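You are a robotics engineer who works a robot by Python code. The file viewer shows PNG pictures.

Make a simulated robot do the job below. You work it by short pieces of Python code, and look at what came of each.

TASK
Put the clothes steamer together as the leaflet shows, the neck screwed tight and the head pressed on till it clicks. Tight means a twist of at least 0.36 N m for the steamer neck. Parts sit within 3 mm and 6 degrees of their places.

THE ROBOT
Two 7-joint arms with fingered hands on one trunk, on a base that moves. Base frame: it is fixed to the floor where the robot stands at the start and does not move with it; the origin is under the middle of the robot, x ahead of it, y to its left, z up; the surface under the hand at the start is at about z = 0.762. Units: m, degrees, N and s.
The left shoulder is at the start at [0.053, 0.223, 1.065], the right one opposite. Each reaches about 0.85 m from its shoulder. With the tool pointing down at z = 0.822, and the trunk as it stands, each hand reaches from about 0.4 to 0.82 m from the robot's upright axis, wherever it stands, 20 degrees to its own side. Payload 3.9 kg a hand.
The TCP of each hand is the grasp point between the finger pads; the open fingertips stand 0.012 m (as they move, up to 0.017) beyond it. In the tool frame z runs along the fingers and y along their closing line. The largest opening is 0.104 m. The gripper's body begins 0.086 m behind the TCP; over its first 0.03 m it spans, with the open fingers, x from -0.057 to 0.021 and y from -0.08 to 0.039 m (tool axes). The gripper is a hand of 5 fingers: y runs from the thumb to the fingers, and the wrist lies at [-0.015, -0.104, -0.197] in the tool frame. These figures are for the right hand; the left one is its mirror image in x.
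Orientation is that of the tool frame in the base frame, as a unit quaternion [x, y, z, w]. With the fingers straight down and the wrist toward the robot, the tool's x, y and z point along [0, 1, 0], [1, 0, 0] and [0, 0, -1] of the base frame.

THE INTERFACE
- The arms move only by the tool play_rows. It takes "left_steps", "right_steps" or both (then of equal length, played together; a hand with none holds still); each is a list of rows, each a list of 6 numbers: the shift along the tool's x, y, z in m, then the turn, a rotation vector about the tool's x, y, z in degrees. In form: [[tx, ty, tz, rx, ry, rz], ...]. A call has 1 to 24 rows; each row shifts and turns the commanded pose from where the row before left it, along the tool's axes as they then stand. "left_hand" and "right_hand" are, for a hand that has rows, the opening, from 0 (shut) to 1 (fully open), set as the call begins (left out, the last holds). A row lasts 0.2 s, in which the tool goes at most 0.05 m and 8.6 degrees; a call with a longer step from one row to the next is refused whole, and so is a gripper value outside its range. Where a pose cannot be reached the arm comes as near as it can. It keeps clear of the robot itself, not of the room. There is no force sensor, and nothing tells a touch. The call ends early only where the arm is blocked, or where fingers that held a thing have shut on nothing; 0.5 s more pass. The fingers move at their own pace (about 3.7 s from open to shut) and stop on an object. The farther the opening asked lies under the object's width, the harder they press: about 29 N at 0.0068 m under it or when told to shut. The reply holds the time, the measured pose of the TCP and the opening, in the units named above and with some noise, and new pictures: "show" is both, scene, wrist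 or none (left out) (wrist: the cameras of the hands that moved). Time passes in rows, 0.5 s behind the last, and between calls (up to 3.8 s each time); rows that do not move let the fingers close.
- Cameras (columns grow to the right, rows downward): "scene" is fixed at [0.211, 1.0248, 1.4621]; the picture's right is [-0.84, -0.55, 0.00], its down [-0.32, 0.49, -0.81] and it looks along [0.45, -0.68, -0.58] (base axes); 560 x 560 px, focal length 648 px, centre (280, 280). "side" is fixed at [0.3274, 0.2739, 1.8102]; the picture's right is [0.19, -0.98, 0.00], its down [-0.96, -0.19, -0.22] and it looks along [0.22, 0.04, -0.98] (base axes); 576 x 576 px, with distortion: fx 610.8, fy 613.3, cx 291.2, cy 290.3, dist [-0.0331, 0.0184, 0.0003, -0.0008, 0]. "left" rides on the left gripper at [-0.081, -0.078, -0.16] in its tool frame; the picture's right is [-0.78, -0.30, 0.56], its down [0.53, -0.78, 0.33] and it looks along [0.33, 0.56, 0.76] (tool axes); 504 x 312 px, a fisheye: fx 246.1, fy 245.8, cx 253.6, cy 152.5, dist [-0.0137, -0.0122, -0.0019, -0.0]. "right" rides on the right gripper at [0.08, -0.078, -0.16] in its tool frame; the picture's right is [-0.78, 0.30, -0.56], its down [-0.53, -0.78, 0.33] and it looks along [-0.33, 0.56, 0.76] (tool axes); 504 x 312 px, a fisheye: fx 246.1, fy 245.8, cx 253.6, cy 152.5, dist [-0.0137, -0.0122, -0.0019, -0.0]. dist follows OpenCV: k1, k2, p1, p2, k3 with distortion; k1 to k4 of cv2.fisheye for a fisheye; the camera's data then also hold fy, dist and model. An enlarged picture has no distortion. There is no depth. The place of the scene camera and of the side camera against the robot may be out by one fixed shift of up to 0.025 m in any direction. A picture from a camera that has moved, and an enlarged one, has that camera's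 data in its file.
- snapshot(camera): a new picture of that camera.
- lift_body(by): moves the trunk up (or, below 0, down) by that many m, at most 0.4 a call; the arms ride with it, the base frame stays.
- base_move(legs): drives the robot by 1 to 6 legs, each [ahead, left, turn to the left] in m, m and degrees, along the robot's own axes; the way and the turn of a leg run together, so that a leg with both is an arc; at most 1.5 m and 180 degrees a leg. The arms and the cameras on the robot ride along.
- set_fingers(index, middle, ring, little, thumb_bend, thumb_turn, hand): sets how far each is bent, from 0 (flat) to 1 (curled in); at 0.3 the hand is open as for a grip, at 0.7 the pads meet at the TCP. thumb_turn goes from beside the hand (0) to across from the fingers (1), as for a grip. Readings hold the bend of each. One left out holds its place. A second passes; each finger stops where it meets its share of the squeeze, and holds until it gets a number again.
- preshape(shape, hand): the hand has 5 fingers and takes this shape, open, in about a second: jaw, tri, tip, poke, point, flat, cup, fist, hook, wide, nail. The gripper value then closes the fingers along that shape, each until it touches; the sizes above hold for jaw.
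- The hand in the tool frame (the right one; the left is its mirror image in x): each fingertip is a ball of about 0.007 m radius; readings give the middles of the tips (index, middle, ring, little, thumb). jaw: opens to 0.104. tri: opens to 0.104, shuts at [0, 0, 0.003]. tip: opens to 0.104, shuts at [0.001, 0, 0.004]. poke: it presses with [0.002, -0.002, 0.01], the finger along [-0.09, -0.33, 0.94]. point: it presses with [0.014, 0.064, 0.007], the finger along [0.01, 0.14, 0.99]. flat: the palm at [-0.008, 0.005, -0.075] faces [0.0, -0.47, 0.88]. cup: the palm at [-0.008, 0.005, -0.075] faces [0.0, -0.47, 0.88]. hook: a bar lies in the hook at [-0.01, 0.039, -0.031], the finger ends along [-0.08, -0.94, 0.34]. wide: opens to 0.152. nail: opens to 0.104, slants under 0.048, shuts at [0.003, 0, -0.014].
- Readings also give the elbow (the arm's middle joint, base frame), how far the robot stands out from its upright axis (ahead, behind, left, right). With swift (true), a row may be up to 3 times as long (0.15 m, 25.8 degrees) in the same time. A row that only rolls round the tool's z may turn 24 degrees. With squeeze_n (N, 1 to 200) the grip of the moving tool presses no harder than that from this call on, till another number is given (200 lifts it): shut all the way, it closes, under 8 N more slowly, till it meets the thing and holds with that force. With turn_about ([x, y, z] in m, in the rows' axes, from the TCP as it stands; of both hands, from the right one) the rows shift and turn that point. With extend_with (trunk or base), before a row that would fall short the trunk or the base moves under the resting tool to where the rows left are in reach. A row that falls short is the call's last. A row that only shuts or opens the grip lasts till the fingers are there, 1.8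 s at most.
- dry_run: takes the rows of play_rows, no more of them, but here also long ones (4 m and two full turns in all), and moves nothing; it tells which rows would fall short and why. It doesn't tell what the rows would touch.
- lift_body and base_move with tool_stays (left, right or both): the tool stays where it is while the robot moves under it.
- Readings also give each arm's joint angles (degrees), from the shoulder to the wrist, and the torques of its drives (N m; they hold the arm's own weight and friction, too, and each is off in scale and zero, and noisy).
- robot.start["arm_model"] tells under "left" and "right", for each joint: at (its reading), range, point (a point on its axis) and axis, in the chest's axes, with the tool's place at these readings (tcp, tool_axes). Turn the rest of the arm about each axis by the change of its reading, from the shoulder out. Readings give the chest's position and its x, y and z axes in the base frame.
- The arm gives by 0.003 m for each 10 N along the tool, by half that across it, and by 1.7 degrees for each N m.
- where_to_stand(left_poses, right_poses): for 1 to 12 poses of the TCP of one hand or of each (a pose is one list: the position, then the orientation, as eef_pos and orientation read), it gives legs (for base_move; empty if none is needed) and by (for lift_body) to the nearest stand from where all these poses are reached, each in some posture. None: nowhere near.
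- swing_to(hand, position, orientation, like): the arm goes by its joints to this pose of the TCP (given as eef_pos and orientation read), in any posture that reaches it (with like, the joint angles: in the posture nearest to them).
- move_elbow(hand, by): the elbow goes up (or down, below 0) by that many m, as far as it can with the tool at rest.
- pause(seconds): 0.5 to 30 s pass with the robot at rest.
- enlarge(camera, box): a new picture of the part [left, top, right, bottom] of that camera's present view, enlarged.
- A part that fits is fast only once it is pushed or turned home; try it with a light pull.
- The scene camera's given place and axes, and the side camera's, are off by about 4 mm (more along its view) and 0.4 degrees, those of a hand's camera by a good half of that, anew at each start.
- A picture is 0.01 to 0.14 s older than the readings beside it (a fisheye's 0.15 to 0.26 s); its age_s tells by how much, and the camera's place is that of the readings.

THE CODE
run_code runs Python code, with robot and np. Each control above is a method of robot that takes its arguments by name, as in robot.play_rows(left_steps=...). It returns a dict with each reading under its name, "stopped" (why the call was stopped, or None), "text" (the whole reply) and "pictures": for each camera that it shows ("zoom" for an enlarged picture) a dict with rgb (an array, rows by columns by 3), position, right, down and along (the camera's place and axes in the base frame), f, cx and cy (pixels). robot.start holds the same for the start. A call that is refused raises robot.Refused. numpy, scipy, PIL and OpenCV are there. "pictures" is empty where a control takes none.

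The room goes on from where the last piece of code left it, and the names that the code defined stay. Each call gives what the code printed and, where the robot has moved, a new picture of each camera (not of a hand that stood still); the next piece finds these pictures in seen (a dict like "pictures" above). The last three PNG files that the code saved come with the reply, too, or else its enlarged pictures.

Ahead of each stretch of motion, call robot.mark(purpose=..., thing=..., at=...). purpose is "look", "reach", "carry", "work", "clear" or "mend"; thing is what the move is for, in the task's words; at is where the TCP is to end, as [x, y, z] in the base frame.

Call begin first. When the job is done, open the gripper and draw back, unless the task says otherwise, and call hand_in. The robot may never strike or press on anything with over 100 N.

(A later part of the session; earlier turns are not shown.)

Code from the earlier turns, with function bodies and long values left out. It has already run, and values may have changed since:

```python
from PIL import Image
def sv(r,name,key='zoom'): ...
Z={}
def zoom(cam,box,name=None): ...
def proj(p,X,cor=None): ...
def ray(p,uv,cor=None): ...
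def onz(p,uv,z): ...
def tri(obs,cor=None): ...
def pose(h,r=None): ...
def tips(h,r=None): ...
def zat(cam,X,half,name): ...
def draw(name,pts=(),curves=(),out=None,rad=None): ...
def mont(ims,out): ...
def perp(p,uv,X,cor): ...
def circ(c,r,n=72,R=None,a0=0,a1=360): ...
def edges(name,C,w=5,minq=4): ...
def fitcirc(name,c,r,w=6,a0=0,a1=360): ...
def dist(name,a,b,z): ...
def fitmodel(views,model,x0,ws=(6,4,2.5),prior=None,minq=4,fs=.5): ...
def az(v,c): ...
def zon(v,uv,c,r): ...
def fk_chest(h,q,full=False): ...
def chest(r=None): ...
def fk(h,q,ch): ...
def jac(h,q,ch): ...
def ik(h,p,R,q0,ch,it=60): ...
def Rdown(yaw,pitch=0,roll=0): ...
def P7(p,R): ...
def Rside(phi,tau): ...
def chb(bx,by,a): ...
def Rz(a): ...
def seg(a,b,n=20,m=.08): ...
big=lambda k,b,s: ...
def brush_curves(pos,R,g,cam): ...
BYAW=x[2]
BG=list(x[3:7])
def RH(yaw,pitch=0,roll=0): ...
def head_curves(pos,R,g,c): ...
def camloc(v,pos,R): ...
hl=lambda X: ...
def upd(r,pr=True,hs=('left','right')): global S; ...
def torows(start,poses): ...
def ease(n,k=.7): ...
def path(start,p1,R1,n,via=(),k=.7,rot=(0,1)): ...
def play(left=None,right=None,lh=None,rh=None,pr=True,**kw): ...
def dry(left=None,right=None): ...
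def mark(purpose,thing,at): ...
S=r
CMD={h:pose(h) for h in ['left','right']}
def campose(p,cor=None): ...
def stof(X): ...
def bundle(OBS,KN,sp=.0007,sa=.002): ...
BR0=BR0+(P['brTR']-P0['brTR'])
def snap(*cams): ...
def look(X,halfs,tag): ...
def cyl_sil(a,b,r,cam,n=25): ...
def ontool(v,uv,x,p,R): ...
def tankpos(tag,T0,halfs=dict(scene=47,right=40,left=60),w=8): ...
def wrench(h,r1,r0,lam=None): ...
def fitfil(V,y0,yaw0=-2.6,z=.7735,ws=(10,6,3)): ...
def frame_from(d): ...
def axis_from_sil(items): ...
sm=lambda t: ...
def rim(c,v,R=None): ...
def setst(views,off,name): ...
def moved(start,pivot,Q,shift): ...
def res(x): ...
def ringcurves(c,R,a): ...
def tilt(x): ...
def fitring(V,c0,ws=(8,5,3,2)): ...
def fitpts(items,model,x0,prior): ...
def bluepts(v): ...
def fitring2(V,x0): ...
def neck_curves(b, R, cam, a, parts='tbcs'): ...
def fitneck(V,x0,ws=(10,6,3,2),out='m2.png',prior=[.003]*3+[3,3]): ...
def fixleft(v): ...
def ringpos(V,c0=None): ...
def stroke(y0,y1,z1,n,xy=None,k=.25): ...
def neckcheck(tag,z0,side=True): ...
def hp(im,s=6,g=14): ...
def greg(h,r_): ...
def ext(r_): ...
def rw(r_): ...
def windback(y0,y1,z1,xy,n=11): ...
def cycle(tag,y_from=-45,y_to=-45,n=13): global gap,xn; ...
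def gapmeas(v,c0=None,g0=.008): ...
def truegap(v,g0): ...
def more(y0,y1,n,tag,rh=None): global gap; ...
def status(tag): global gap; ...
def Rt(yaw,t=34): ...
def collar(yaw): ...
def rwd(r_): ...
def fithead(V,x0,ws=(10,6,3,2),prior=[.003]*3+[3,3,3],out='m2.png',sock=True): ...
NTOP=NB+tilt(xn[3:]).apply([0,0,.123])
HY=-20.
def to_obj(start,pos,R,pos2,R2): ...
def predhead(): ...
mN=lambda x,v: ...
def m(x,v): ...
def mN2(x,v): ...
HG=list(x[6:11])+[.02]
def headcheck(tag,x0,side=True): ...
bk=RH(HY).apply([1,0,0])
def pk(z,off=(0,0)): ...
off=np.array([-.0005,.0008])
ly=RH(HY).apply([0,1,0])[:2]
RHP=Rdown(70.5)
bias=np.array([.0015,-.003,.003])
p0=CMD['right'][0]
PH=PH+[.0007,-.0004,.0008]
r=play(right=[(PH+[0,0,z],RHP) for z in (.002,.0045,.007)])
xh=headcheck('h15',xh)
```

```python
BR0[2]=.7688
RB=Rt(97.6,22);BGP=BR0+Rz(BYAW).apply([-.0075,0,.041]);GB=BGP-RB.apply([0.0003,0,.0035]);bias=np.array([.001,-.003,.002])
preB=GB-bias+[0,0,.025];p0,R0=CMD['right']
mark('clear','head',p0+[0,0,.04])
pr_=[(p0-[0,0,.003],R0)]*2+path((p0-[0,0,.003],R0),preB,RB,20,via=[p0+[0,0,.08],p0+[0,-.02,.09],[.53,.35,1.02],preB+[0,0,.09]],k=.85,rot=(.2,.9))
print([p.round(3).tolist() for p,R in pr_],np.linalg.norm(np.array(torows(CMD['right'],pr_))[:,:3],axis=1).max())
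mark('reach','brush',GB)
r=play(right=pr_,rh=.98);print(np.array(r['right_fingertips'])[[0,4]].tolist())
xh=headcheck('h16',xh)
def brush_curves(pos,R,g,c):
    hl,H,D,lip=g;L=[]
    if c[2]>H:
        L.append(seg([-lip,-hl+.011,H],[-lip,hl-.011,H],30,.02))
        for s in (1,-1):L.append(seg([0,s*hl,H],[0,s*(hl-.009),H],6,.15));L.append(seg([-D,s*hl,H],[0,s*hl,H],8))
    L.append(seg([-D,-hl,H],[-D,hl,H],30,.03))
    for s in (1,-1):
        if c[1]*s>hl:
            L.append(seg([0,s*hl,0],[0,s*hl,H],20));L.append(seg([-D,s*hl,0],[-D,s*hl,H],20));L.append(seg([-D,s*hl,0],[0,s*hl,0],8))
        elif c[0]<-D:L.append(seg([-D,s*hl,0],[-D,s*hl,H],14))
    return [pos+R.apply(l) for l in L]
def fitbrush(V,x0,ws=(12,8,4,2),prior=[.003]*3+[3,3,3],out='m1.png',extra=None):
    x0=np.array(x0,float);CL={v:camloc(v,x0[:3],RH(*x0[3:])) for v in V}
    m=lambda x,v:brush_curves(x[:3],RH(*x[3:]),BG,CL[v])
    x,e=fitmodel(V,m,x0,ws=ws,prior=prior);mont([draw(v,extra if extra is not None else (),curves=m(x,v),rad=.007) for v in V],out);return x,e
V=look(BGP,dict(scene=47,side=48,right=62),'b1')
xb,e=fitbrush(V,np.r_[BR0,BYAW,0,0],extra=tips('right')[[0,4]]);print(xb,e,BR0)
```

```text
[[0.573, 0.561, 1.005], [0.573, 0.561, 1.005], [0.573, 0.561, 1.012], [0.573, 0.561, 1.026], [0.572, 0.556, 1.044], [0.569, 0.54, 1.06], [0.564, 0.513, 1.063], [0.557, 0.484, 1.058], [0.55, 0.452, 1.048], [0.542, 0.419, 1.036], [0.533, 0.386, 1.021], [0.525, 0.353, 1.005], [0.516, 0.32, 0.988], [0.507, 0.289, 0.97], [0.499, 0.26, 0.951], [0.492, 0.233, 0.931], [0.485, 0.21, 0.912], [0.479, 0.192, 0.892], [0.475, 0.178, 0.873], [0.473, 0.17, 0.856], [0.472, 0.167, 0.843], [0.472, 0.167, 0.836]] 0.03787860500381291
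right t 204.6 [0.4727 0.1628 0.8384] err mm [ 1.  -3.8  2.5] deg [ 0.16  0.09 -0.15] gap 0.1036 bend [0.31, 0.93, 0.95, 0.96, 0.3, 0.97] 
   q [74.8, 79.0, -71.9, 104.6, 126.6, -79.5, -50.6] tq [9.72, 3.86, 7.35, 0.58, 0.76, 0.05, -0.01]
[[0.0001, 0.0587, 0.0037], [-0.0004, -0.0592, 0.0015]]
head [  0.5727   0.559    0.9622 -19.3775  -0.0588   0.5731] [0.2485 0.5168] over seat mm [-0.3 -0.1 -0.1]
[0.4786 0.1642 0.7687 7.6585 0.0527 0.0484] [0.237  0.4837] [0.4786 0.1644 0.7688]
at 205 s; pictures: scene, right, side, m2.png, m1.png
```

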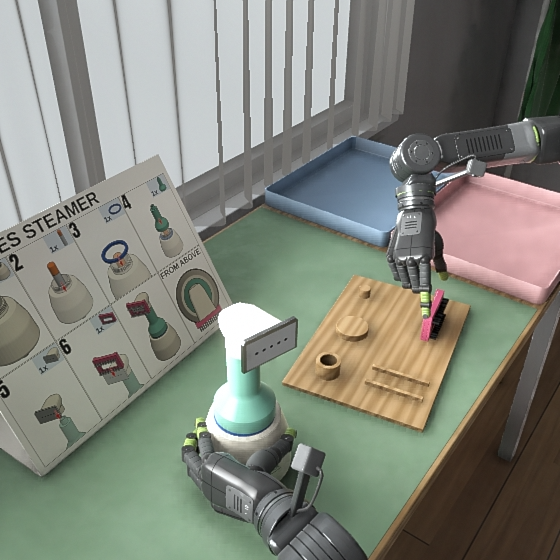

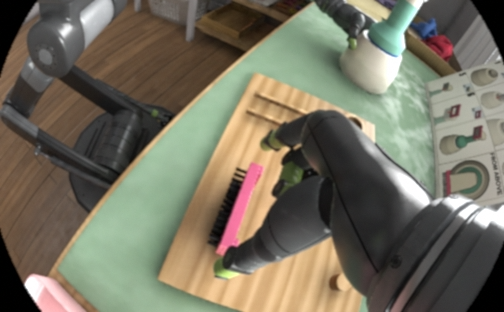

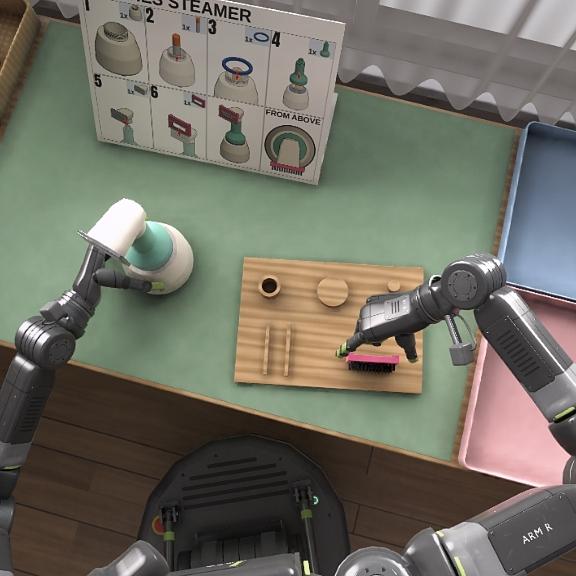

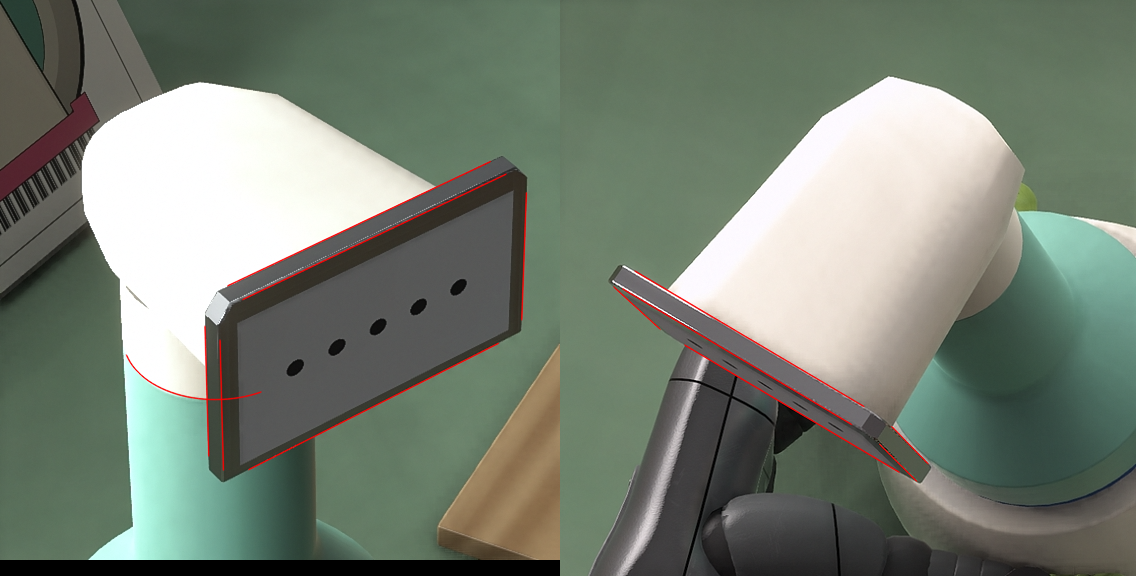

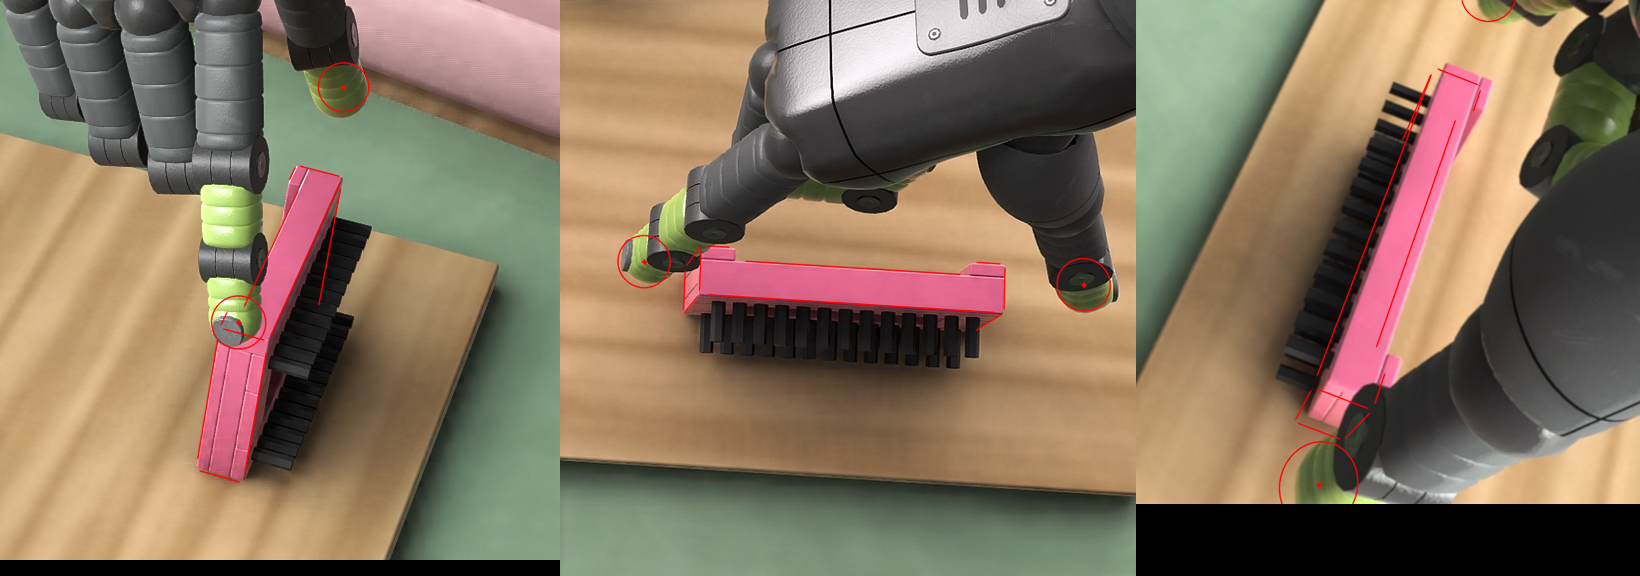

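```python
HEADX=xh.copy();BR0=xb[:3];BYAW=xb[3]
tt_=np.array([tri([('c_b1',(234,321)),('s_b1',(88,258))])[0],tri([('c_b1',(340,91)),('s_b1',(524,282))])[0]])
loc=Rz(BYAW).inv().apply(tt_-BR0);print(loc,Rz(BYAW).inv().apply(tips('right')[[0,4]]-BR0));vb=(tt_-tips('right')[[0,4]]).mean(0)
d=Rz(BYAW).apply(np.array([-.0072,0,.0415])-loc.mean(0))
r=play(right=path(CMD['right'],CMD['right'][0]+d,RB,5),rh=.91);print(Rz(BYAW).inv().apply(tips('right')[[0,4]]+vb-BR0))
V=look(BGP,dict(scene=47,side=48),'b2');mont([draw(v,tips('right')[[0,4]]+vb,rad=.007) for v in V],'m1.png')
```

```text
[[-0.0061  0.0571  0.0658]
 [-0.0056 -0.0602  0.0662]] [[-0.0073  0.0581  0.0665]
 [-0.0065 -0.0598  0.068 ]]
right t 206.1 [0.4706 0.166  0.8121] err mm [ 0.5 -2.   0.6] deg [ 0.28 -0.04 -0.18] gap 0.0938 bend [0.34, 0.93, 0.95, 0.96, 0.35, 0.98] 
   q [72.0, 78.3, -73.0, 104.1, 125.4, -76.6, -52.8] tq [9.12, 5.67, 7.27, 1.2, 0.6, 0.15, -0.03]
[[-0.009   0.0534  0.0371]
 [-0.0075 -0.053   0.0387]]
at 206 s; pictures: scene, right, side, m1.png
```

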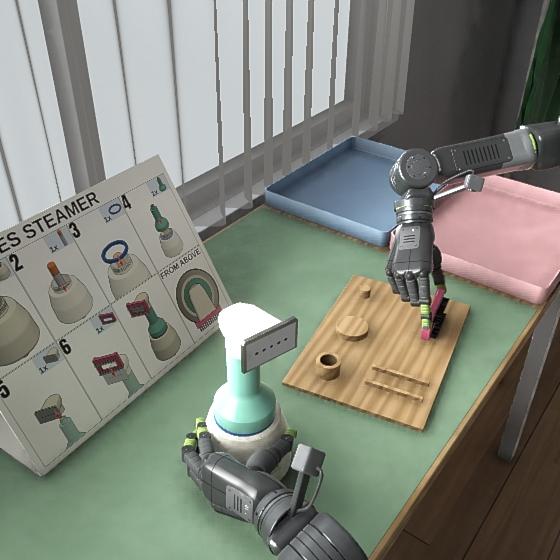

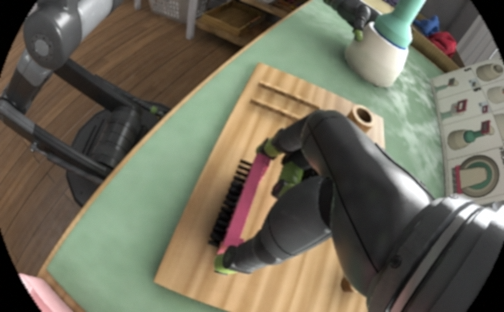

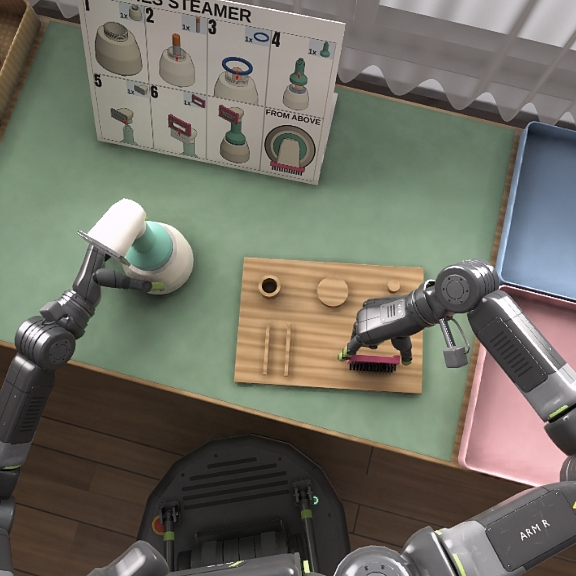

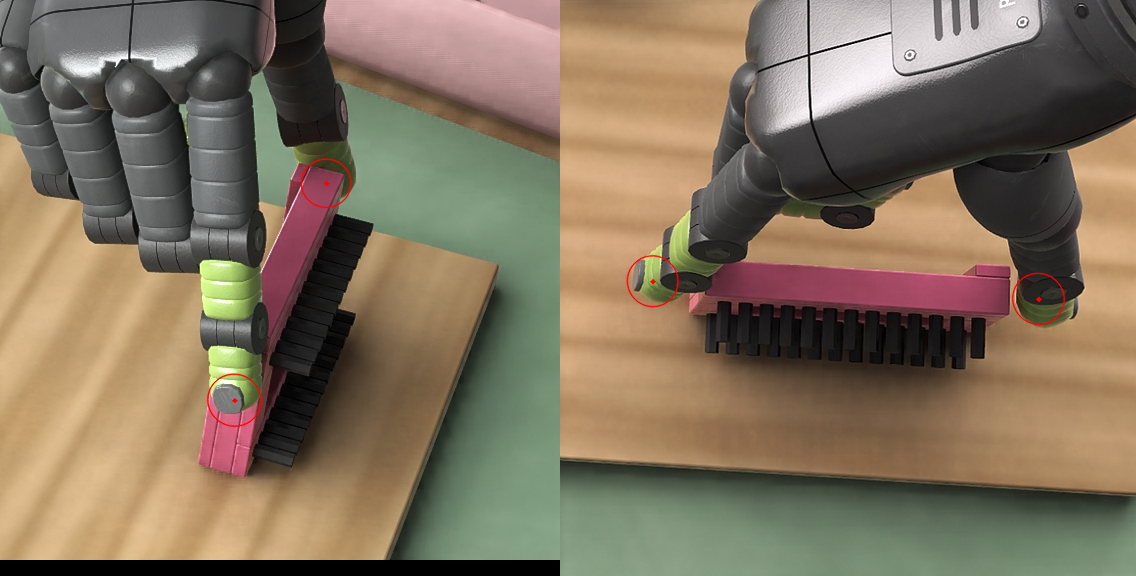

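```python
tt_=np.array([tri([('c_b2',(233,386)),('s_b2',(99,280))])[0],tri([('c_b2',(328,171)),('s_b2',(487,299))])[0]])
loc=Rz(BYAW).inv().apply(tt_-BR0);print(loc)
d=Rz(BYAW).apply(np.array([-.0072,0,.041])-loc.mean(0));assert np.linalg.norm(d)<.004
p1=CMD['right'][0]+d
r=play(right=[(p1,RB)]*5,rh=.735,squeeze_n=7);print(np.array(r['right_fingertips'])[[0,4]].tolist())
# seated brush pose from the head's pose: plate centred in the slot
RHD=RH(*HEADX[3:]);SLOT=-(BG[3]+.00305)
SEAT=HEADX[:3]+RHD.apply([-HG[0]+HG[1]/2-SLOT,0,HG[3]+.005-BG[1]])
mark('carry','brush',SEAT+[-.005,.002,.044])
r=play(right=[(p1+[0,0,z],RB) for z in (.003,.009,.018,.029,.04,.05)]);print(np.array(r['right_fingertips'])[[0,4]].tolist())
V=look(BGP+[0,0,.035],dict(scene=47,side=48),'b3')
xb,e=fitbrush(V,np.r_[BR0+[0,0,.05],BYAW,0,0],ws=(16,10,6,3,2));print(xb,e)
```

```text
[[-0.0084  0.052   0.0404]
 [-0.0075 -0.0548  0.0418]]
right t 207.7 [0.472  0.1686 0.8146] err mm [ 1.3 -0.9  3.2] deg [ 0.28 -0.04 -0.18] gap 0.0908 bend [0.36, 0.98, 1.0, 1.0, 0.37, 0.98] 
   q [72.0, 78.0, -73.0, 104.1, 125.4, -76.5, -52.5] tq [8.69, 5.14, 6.73, 0.71, 0.49, 0.11, -0.06]
[[0.0002, 0.0477, 0.0051], [0.0012, -0.0491, 0.0028]]
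right t 209.3 [0.4718 0.1662 0.8639] err mm [ 1.1 -3.3  2.5] deg [ 0.28 -0.15 -0.18] gap 0.0904 bend [0.36, 1.0, 1.0, 1.0, 0.37, 0.98] 
   q [76.1, 79.1, -68.8, 105.6, 127.4, -82.1, -47.3] tq [9.56, 4.55, 7.37, 0.95, 0.81, 0.1, -0.01]
[[0.0002, 0.0477, 0.0051], [0.0012, -0.0491, 0.0028]]
[ 0.4798  0.1638  0.8188  7.3716 -1.19   -0.2673] [0.3103 0.6695]
at 209 s; pictures: scene, right, side, m1.png
```

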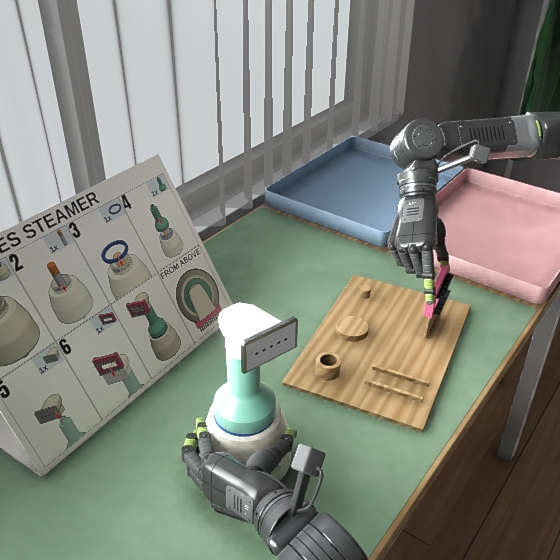

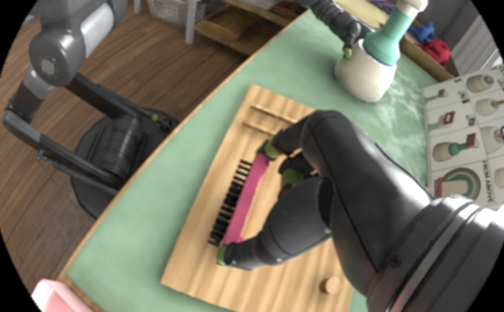

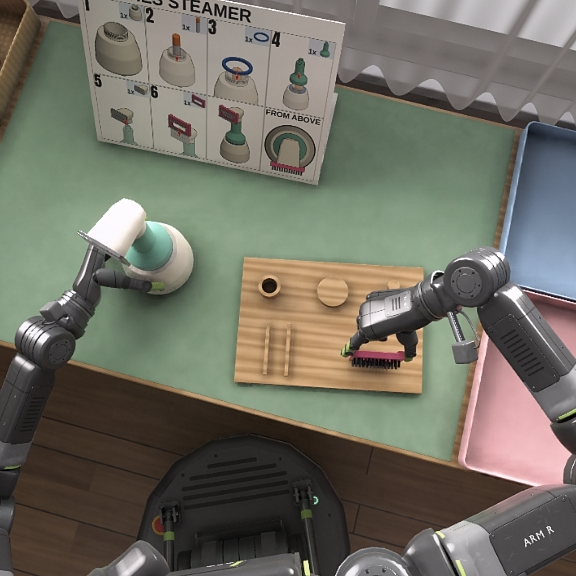

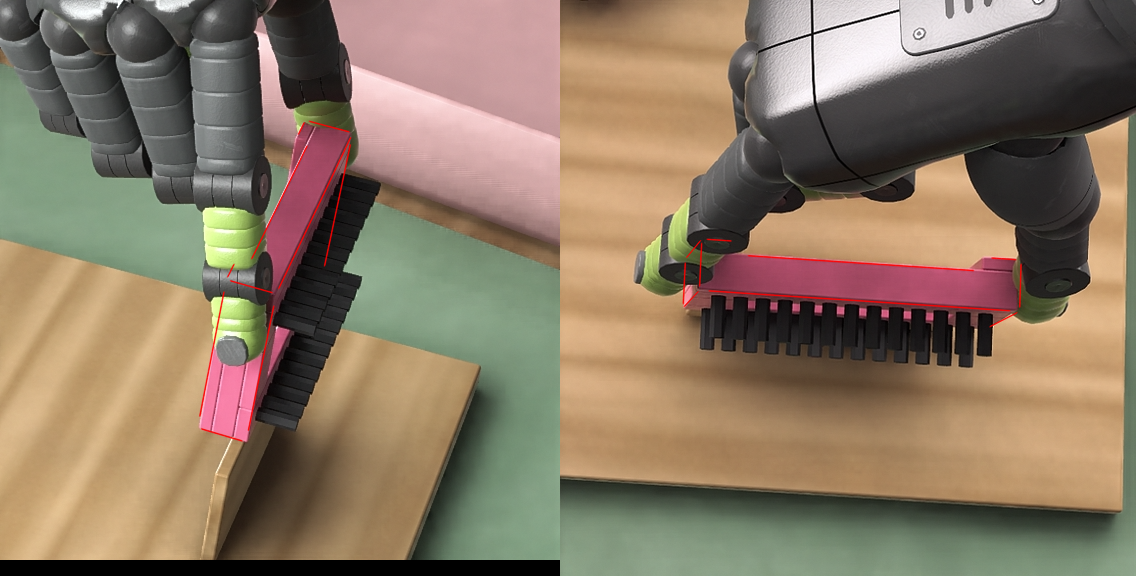

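```python
print(CMD, SEAT, xb, BG, HG, HEADX)
print(pose('right'))
```

```text
{'left': (array([0.5762, 0.5653, 0.818 ]), Rotation.from_matrix(array([[-0.1294,  0.866 ,  0.483 ],
                            [ 0.2241,  0.5   , -0.8365],
                            [-0.9659,  0.    , -0.2588]]))), 'right': (array([0.4707, 0.1695, 0.8614]), Rotation.from_matrix(array([[-0.919 , -0.1323, -0.3713],
                            [-0.1226,  0.9912, -0.0495],
                            [ 0.3746, -0.    , -0.9272]])))} [0.5292 0.5741 0.9804] [ 0.4798  0.1638  0.8188  7.3716 -1.19   -0.2673] [np.float64(0.041571928953710244), np.float64(0.050244866026892245), np.float64(0.013380673929431932), np.float64(0.0035796153587955262)] [np.float64(0.05508647480537742), np.float64(0.004925524613443571), np.float64(0.03676325628971823), np.float64(0.06348688969855398), np.float64(0.020244874068727412), 0.02] [  0.5727   0.559    0.9622 -19.3775  -0.0588   0.5731]
(array([0.4718, 0.1662, 0.8639]), Rotation.from_matrix(array([[-0.9204, -0.1292, -0.369 ],
                            [-0.1216,  0.9916, -0.0438],
                            [ 0.3716,  0.0046, -0.9284]])))
at 209 s; pictures: none, as the robot has not moved
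```

```python
RBR=RH(*xb[3:])
hov=to_obj(CMD['right'],xb[:3],RBR,SEAT+[0,0,.058],RHD)
print(hov[0],hov[1].as_matrix())
p0=CMD['right'][0]
P=path(CMD['right'],hov[0],hov[1],22,via=[p0+[0,0,.14],p0+[.01,.08,.26],hov[0]+[-.01,-.12,.05],hov[0]+[0,0,.04]],rot=(.15,.85))
for p,R in P:
    Q=R*CMD['right'][1].inv()
    print(p.round(3),(p+Q.apply(xb[:3]-p0)).round(3))
print(np.abs(np.array(torows(CMD['right'],P))).max(0))
dry(right=P)
low=(hov[0]-[0,0,.062],hov[1])
dry(right=P+[low])
print(tips('right'))
print(S['text'] if 'text' in S else S.keys())
```

```text
[0.5242 0.5824 1.0812] [[-0.8707  0.328  -0.3666]
 [ 0.2962  0.9446  0.1416]
 [ 0.3927  0.0147 -0.9195]]
[0.471 0.17  0.871] [0.48  0.164 0.829]
[0.471 0.171 0.886] [0.48  0.165 0.843]
[0.471 0.173 0.904] [0.48  0.167 0.862]
[0.472 0.177 0.926] [0.481 0.171 0.884]
[0.473 0.185 0.95 ] [0.482 0.179 0.908]
[0.474 0.197 0.975] [0.483 0.19  0.933]
[0.477 0.213 1.001] [0.485 0.206 0.958]
[0.479 0.234 1.025] [0.488 0.227 0.982]
[0.483 0.259 1.046] [0.491 0.252 1.004]
[0.487 0.287 1.065] [0.495 0.28  1.022]
[0.491 0.318 1.08 ] [0.498 0.311 1.037]
[0.496 0.35  1.092] [0.503 0.343 1.05 ]
[0.5   0.383 1.101] [0.507 0.375 1.059]
[0.504 0.415 1.108] [0.511 0.408 1.065]
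[0.508 0.447 1.112] [0.514 0.439 1.069]
[0.512 0.477 1.113] [0.518 0.469 1.071]
[0.516 0.504 1.113] [0.521 0.496 1.07 ]
[0.519 0.529 1.111] [0.524 0.521 1.068]
[0.521 0.551 1.106] [0.526 0.543 1.064]
[0.523 0.568 1.1  ] [0.528 0.56  1.057]
[0.524 0.579 1.091] [0.529 0.571 1.048]
[0.524 0.582 1.081] [0.529 0.574 1.038]
[0.0072 0.033  0.0247 0.857  0.0707 1.8946]
every row is in reach
right fingertips at the last pose, as now bent (base frame): [[0.539, 0.626, 1.08], [0.553, 0.566, 1.134], [0.569, 0.558, 1.134], [0.581, 0.553, 1.133], [0.507, 0.534, 1.081]]
every row is in reach
right fingertips at the last pose, as now bent (base frame): [[0.539, 0.626, 1.018], [0.553, 0.566, 1.072], [0.569, 0.558, 1.072], [0.581, 0.553, 1.072], [0.507, 0.534, 1.019]]
[[0.4636 0.2133 0.8595]
 [0.5024 0.1669 0.9156]
 [0.5197 0.1667 0.9143]
 [0.5321 0.1679 0.916 ]
 [0.476  0.1172 0.8615]]
time_s: 209.3
left_eef_pos: [0.5753, 0.567, 0.8213]
left_orientation: [0.401, 0.684, -0.3, 0.531]
left_finger_gap: 0.106
left_shape: wide
left_bend: [0.34, 0.34, 0.33, 0.38, 0.38, 0.97]
left_fingertips: [[-0.007, 0.0526, 0.0045], [0.0103, 0.0539, 0.0044], [0.027, 0.0552, 0.0005], [0.0428, 0.0498, -0.0162], [-0.0008, -0.0651, -0.0007]]
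left_joint angles: [32.1, 25.9, -31.0, 97.6, 55.6, -27.4, 59.4]
left_joint torques: [8.15, 2.98, 2.49, 2.35, -0.08, -0.33, -0.06]
left_elbow: [0.0933, 0.7353, 0.7955]
right_eef_pos: [0.4718, 0.1662, 0.8639]
right_orientation: [-0.064, 0.98, -0.01, -0.189]
right_finger_gap: 0.0904
right_shape: tip
right_bend: [0.36, 1.0, 1.0, 1.0, 0.37, 0.98]
right_fingertips: [[0.0002, 0.0477, 0.0051], [-0.0091, -0.003, -0.0593], [-0.0254, -0.0055, -0.0645], [-0.0363, -0.0059, -0.0707], [0.0012, -0.0491, 0.0028]]
right_joint angles: [76.1, 79.1, -68.8, 105.6, 127.4, -82.1, -47.3]
right_joint torques: [9.56, 4.55, 7.37, 0.95, 0.81, 0.1, -0.01]
right_elbow: [0.3451, -0.1284, 1.0433]
right joints allow a turn about the tool's z of: [210.0, -130.0]
trunk travel left (down, up): [-0.189, 0.203]
robot x, y, heading: [0.0375, 0.3374, 20.0]
stands out: [0.651, 0.419, 0.433, 0.609]
chest position: [0.0511, 0.3395, 1.0713]
chest axes: [[0.9296, 0.3376, -0.1477], [-0.3413, 0.94, 0.0007], [0.1391, 0.0498, 0.989]]
at 209 s; pictures: scene, side
```

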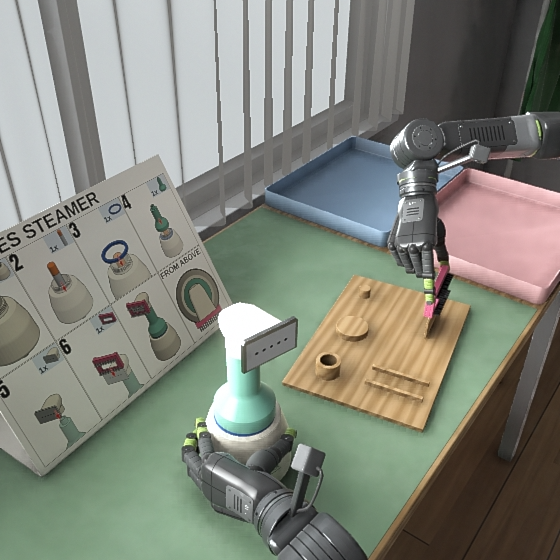

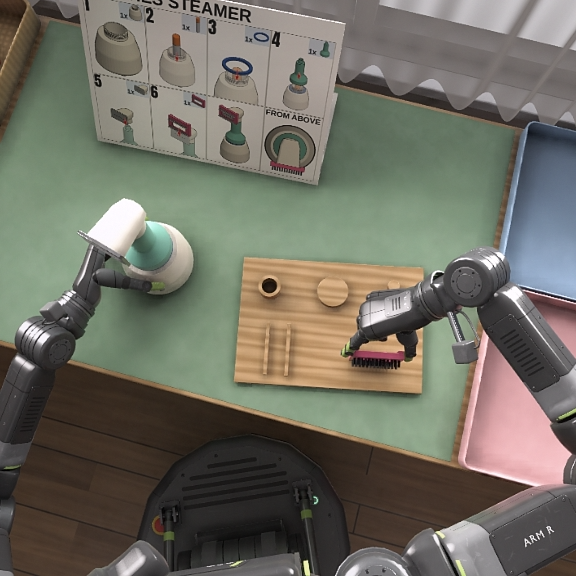

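```python
mark('carry','brush',hov[0]-[0,0,.058])
r=play(right=P)
V=look(SEAT+[0,0,.065],dict(scene=56,side=52),'bh')
x0=np.r_[SEAT+[0,0,.058],HEADX[3:]]
xb2,e=fitbrush(V,x0)
print(xb2,e,RHD.inv().apply(xb2[:3]-SEAT)*1000, pose('right')[0]-CMD['right'][0], rw(r))
```

```text
right t 215.0 [0.5252 0.58   1.085 ] err mm [ 1.  -2.4  3.8] deg [-0.01 -0.07  0.3 ] gap 0.0904 bend [0.36, 1.0, 1.0, 1.0, 0.37, 0.98] 
   q [110.7, 15.7, -73.2, 67.6, 110.6, -72.8, 11.9] tq [18.62, 0.49, 7.11, -0.02, 0.28, 0.89, 0.04]
[  0.5315   0.5702   1.0373 -20.681   -2.9457  -3.4683] [0.5819 1.0789] [ 3.51   -2.3803 56.9072] [ 0.001  -0.0024  0.0038] [-0.47 -0.14  0.14  0.   -0.01 -0.14]
at 215 s; pictures: scene, right, side, m1.png
```

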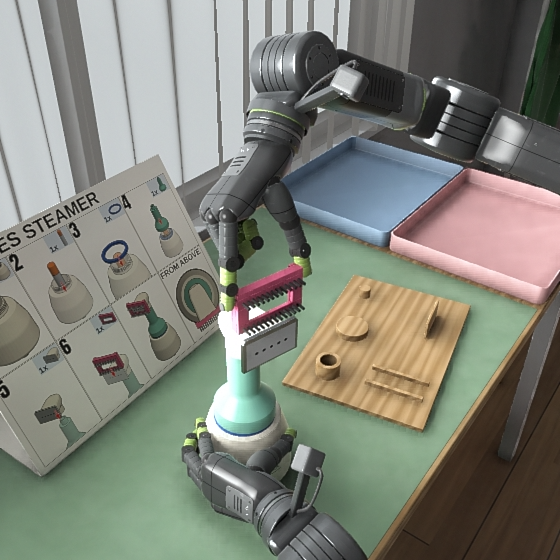

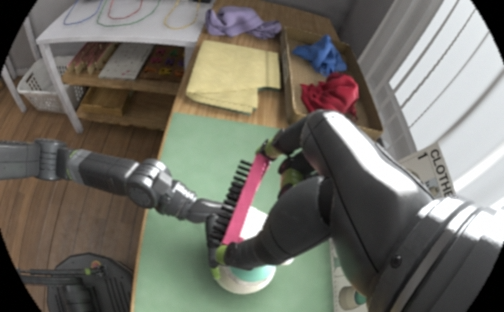

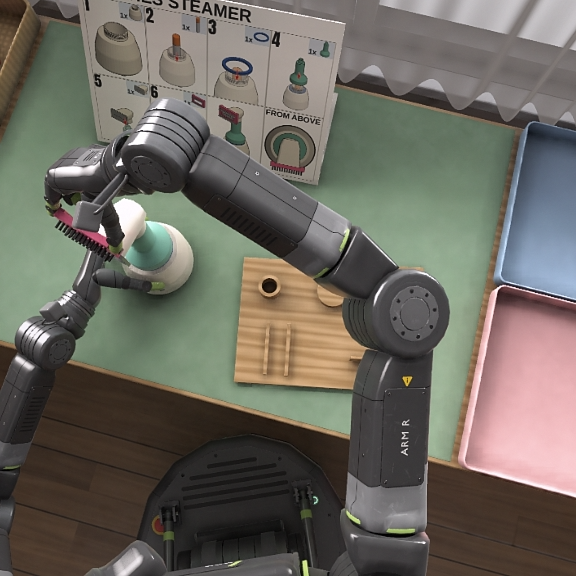

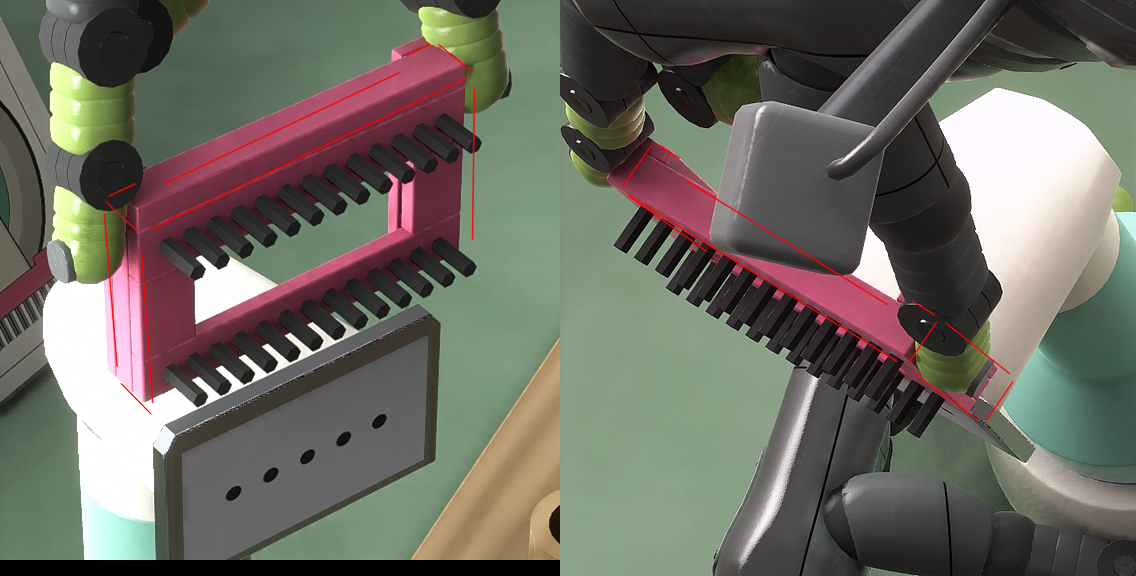

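```python
res=[]
for dz in (.060,.063,.066):
  for dx in(-.002,.002):
    for dy in(-.002,.002):
        x0=np.r_[SEAT+RHD.apply([dx,dy,dz]),HEADX[3:]]
        x,e=fitbrush(V,x0,ws=(10,6,4,2))
        res.append((np.sum(e),x));print((RHD.inv().apply(x[:3]-SEAT)*1000).round(1),x[3:].round(1),e)
res.sort(key=lambda a:a[0]);xb2,e=fitbrush(V,res[0][1],ws=(4,3,2))
print(xb2,e,RHD.inv().apply(xb2[:3]-SEAT)*1000)
```

```text
[-1.4 -1.3 57.9] [-19.4  -0.2   1.2] [0.3854 1.0366]
[-1.3  1.6 60.8] [-19.6  -0.6   0.1] [0.3124 0.8977]
[ 0.6 -3.6 60.5] [-19.2   1.4   0.2] [0.2986 0.8134]
[ 2.4  1.8 60.5] [-19.1  -0.5  -0.1] [0.3447 0.8019]
[-2.7 -1.5 64. ] [-19.4   0.7  -0. ] [0.2928 0.8921]
[-2.3  2.7 64. ] [-18.5   0.1   0.6] [0.3354 0.8617]
[ 1.1 -4.1 61.7] [-19.6  -0.6  -0.6] [0.4391 0.804 ]
[ 1.2  2.2 60.5] [-19.2   0.7   0.1] [0.2386 0.6884]
[-2.5 -1.4 63.7] [-18.8   0.8   0.4] [0.255  0.8764]
[-1.7  0.6 64.1] [-19.5  -0.7  -0.5] [0.3806 0.8481]
[ 2.1 -2.  67.2] [-19.4  -2.3  -0.7] [0.3904 1.1409]
[ 2.4  1.3 66.6] [-19.4  -1.3  -1. ] [0.4244 0.8462]
[  0.5308   0.5753   1.0409 -19.1844   0.7445   0.1371] [0.2543 0.722 ] [ 1.1656  2.215  60.4913]
at 215 s; pictures: m1.png
```

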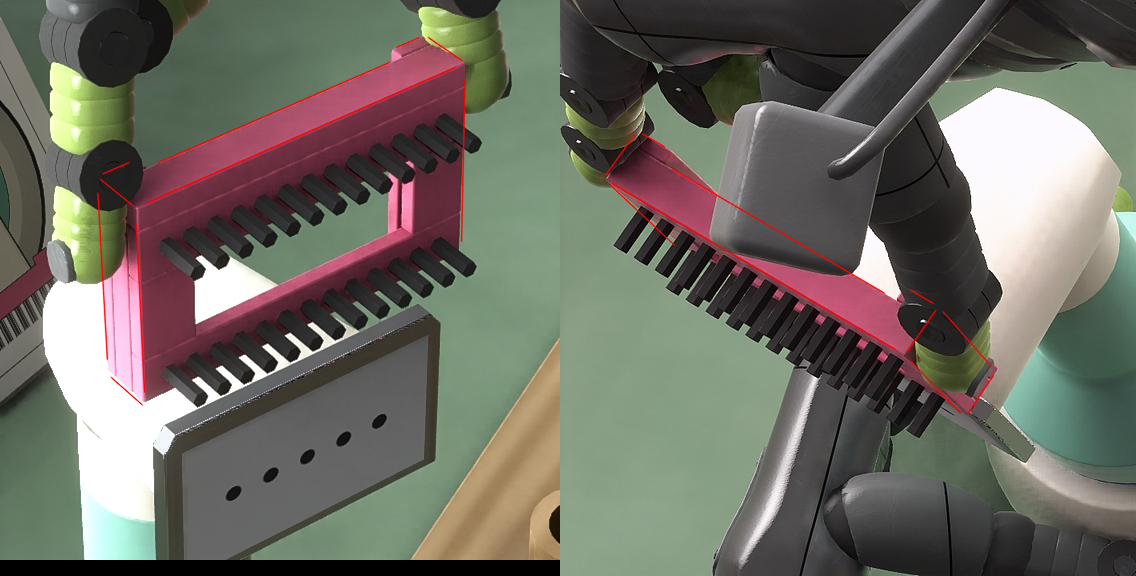

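```python
res=[]
for pitch in (-3,-1.5,0,1.5):
  for dz in(0,.0008):
        x0=xb2.copy();top=xb2[:3]+RH(*xb2[3:]).apply([0,0,.05]);x0[4]=pitch;x0[:3]=top-RH(*x0[3:]).apply([0,0,.05])+[0,0,dz]
        x,e=fitbrush(V,x0,ws=(6,4,3,2))
        res.append((np.sum(e),x));print((RHD.inv().apply(x[:3]-SEAT)*1000).round(1),x[3:].round(1),e)
res.sort(key=lambda a:a[0]);xb2,e=fitbrush(V,res[0][1],ws=(3,2))
print(xb2,e,RHD.inv().apply(xb2[:3]-SEAT)*1000)
W=look(SEAT+[0,0,.055],dict(left=75,right=60),'bh')
mont([Image.fromarray(Z[w]['rgb']) for w in W],'m2.png')
```

```text
[ 1.2  2.2 60.5] [-19.1   0.7   0.2] [0.2597 0.7332]
[ 2.4  1.7 60.5] [-19.1  -0.6  -0.1] [0.3587 0.8453]
[ 1.3  2.3 60.5] [-19.1   0.6   0.2] [0.273  0.7114]
[ 2.4  1.8 60.5] [-19.1  -0.6  -0.1] [0.3312 0.7957]
[ 1.3  2.2 60.5] [-19.1   0.6   0.2] [0.2568 0.7313]
[ 2.4  1.7 60.5] [-19.1  -0.5  -0.1] [0.3445 0.8256]
[ 1.1  2.2 60.5] [-19.2   0.8   0.1] [0.2481 0.6882]
[ 1.   2.3 60.5] [-19.2   0.9   0.1] [0.2539 0.6401]
[  0.5308   0.5753   1.0409 -19.1903   0.812    0.148 ] [0.2616 0.7472] [ 1.0965  2.2462 60.4946]
Traceback (most recent call last):
  File "code104", line 10, in <module>
    mont([Image.fromarray(Z[w]['rgb']) for w in W],'m2.png')
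    ~~~~^^^^^^^^^^^^^^^^^^^^^^^^^^^^^^^^^^^^^^^^^^^^^^^^^^^^
  File "code11", line 28, in mont
    H=max(i.shape[0] for i in ims)
  File "code11", line 28, in <genexpr>
    H=max(i.shape[0] for i in ims)
          ^^^^^^^
AttributeError: 'Image' object has no attribute 'shape'. Did you mean: 'save'?
at 215 s; pictures: m1.png
```

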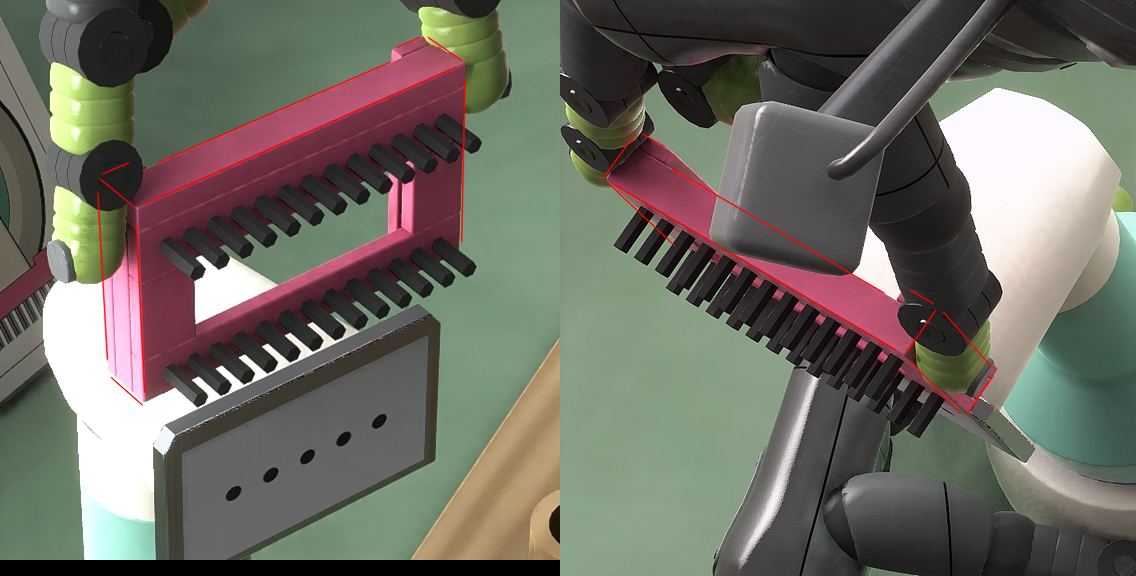

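```python
mont([Z[w]['rgb'] for w in W],'m2.png')
CL={v:camloc(v,xb2[:3],RH(*xb2[3:])) for v in V}
m=lambda x,v:brush_curves(x[:3],RH(*x[3:6]),x[6:10],CL[v])
res=[]
for sc in(1,.99,.98):
  for dx in(0,.0007):
    x0=np.r_[xb2,np.array(BG)*sc];x0[2]+=.05*(1-sc);x0[:3]+=RHD.apply([dx,0,0])
    x,e=fitmodel(V,m,x0,ws=(5,4,3,2),prior=[.003]*3+[3]*3+[.001]*4)
    res.append((e.sum(),x));print((RHD.inv().apply(x[:3]-SEAT)*1000).round(1),x[3:6].round(1),x[6:],e)
res.sort(key=lambda a:a[0]);xf=res[0][1]
mont([draw(v,(),curves=m(xf,v),rad=.007) for v in V],'m1.png')
A=look(SEAT+RHD.apply([-.007,.04,.055]),dict(scene=20),'bl')+look(SEAT+RHD.apply([-.007,-.04,.055]),dict(scene=20,side=16),'br')
mont([Z[w]['rgb'] for w in A],'m3.png')
```

```text
[ 1.8  1.9 61. ] [-19.3  -0.3  -0. ] [0.0414 0.0498 0.0131 0.0034] [0.232  0.5299]
[ 1.8  1.9 61.1] [-19.3  -0.3  -0. ] [0.0414 0.0498 0.0131 0.0034] [0.2338 0.5111]
[ 1.8  1.9 61.1] [-19.3  -0.3  -0. ] [0.0414 0.0498 0.0131 0.0034] [0.2218 0.5047]
[ 1.8  1.9 61.1] [-19.3  -0.3  -0. ] [0.0414 0.0498 0.0131 0.0034] [0.2244 0.4916]
[ 1.8  1.9 61.1] [-19.3  -0.3  -0. ] [0.0414 0.0498 0.0131 0.0034] [0.2367 0.4592]
[ 1.8  1.9 61.1] [-19.3  -0.3  -0. ] [0.0414 0.0498 0.0131 0.0034] [0.2326 0.5088]
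at 215 s; pictures: m2.png, m1.png, m3.png
```

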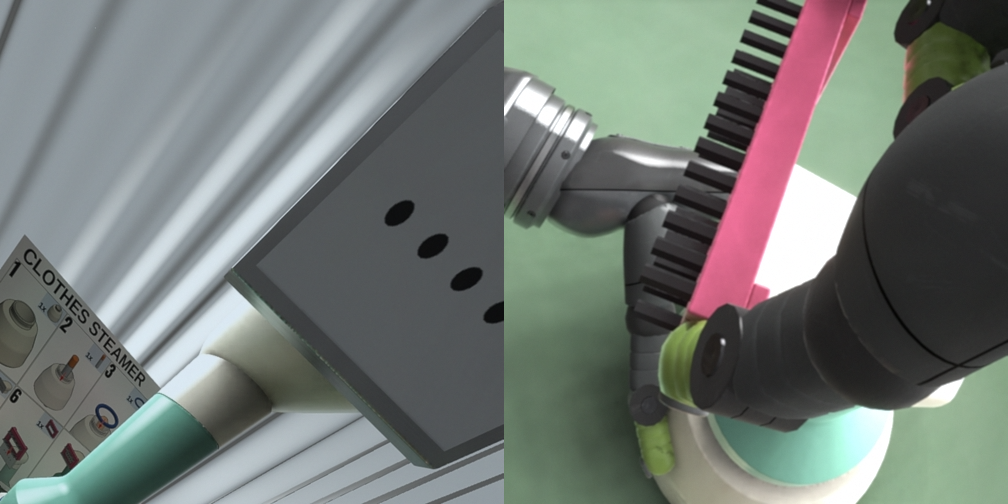

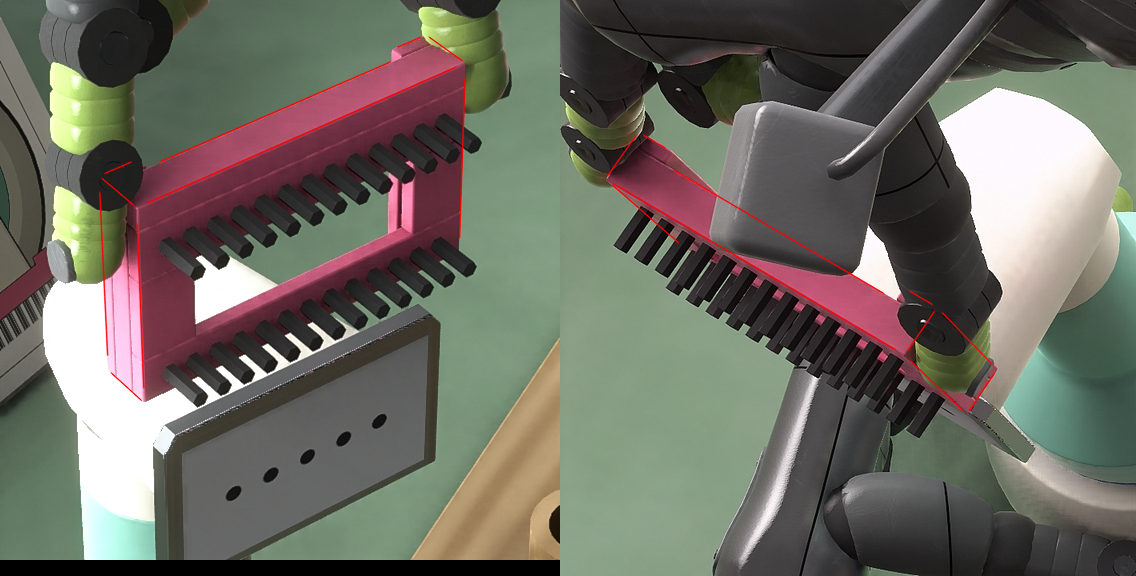

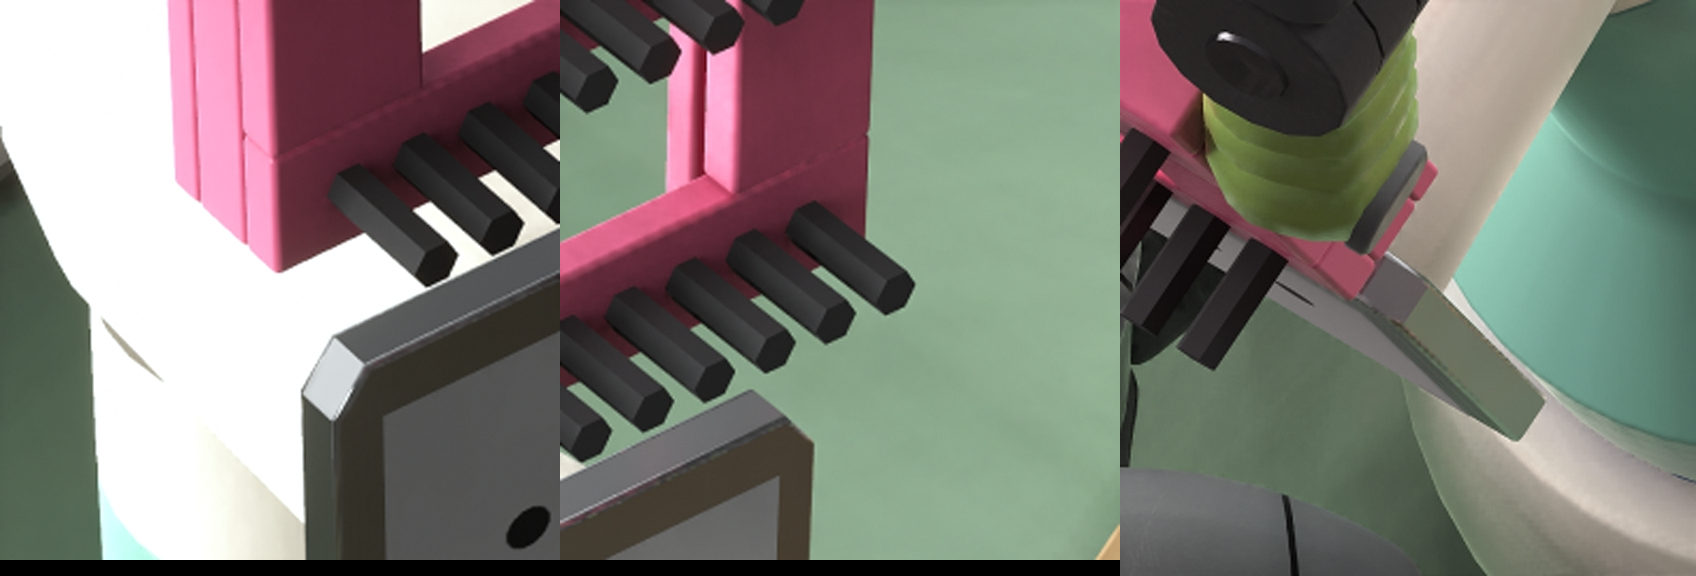

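```python
BG=list(xf[6:10]);xb2=xf[:6].copy()
print(RHD.inv().apply(SEAT-HEADX[:3]))
Rb=RH(*xb2[3:])
for xx in (0,-.003,-.0035,-.009,-.0095,-.0131):
    print(xx,proj(Z['c_bl'],np.array([xb2[:3]+Rb.apply([xx,BG[0],0])])).round(1),proj(Z['s_br'],np.array([xb2[:3]+Rb.apply([xx,-BG[0],0])])).round(1)+[1120,0])
VH=look(SEAT+[0,0,.025],dict(scene=50,side=48),'hh')
xh,e=fithead(VH,HEADX,ws=(5,3,2));print(xh,e,(xh[:3]-HEADX[:3])*1000)
```

```text
[-0.046  -0.      0.0182]
0 [[177.3 182.8]] [[1436.3  174.5]]
-0.003 [[200.3 203.7]] [[1416.5  204. ]]
-0.0035 [[204.1 207.2]] [[1413.2  208.9]]
-0.009 [[246.6 245.9]] [[1376.6  263.1]]
-0.0095 [[250.5 249.4]] [[1373.3  268. ]]
-0.0131 [[278.6 275. ]] [[1349.4  303.6]]
[  0.5724   0.5594   0.9624 -19.2137   0.3019   0.5768] [0.4341 0.7155] [-0.2677  0.3427  0.1614]
at 215 s; pictures: m2.png
```

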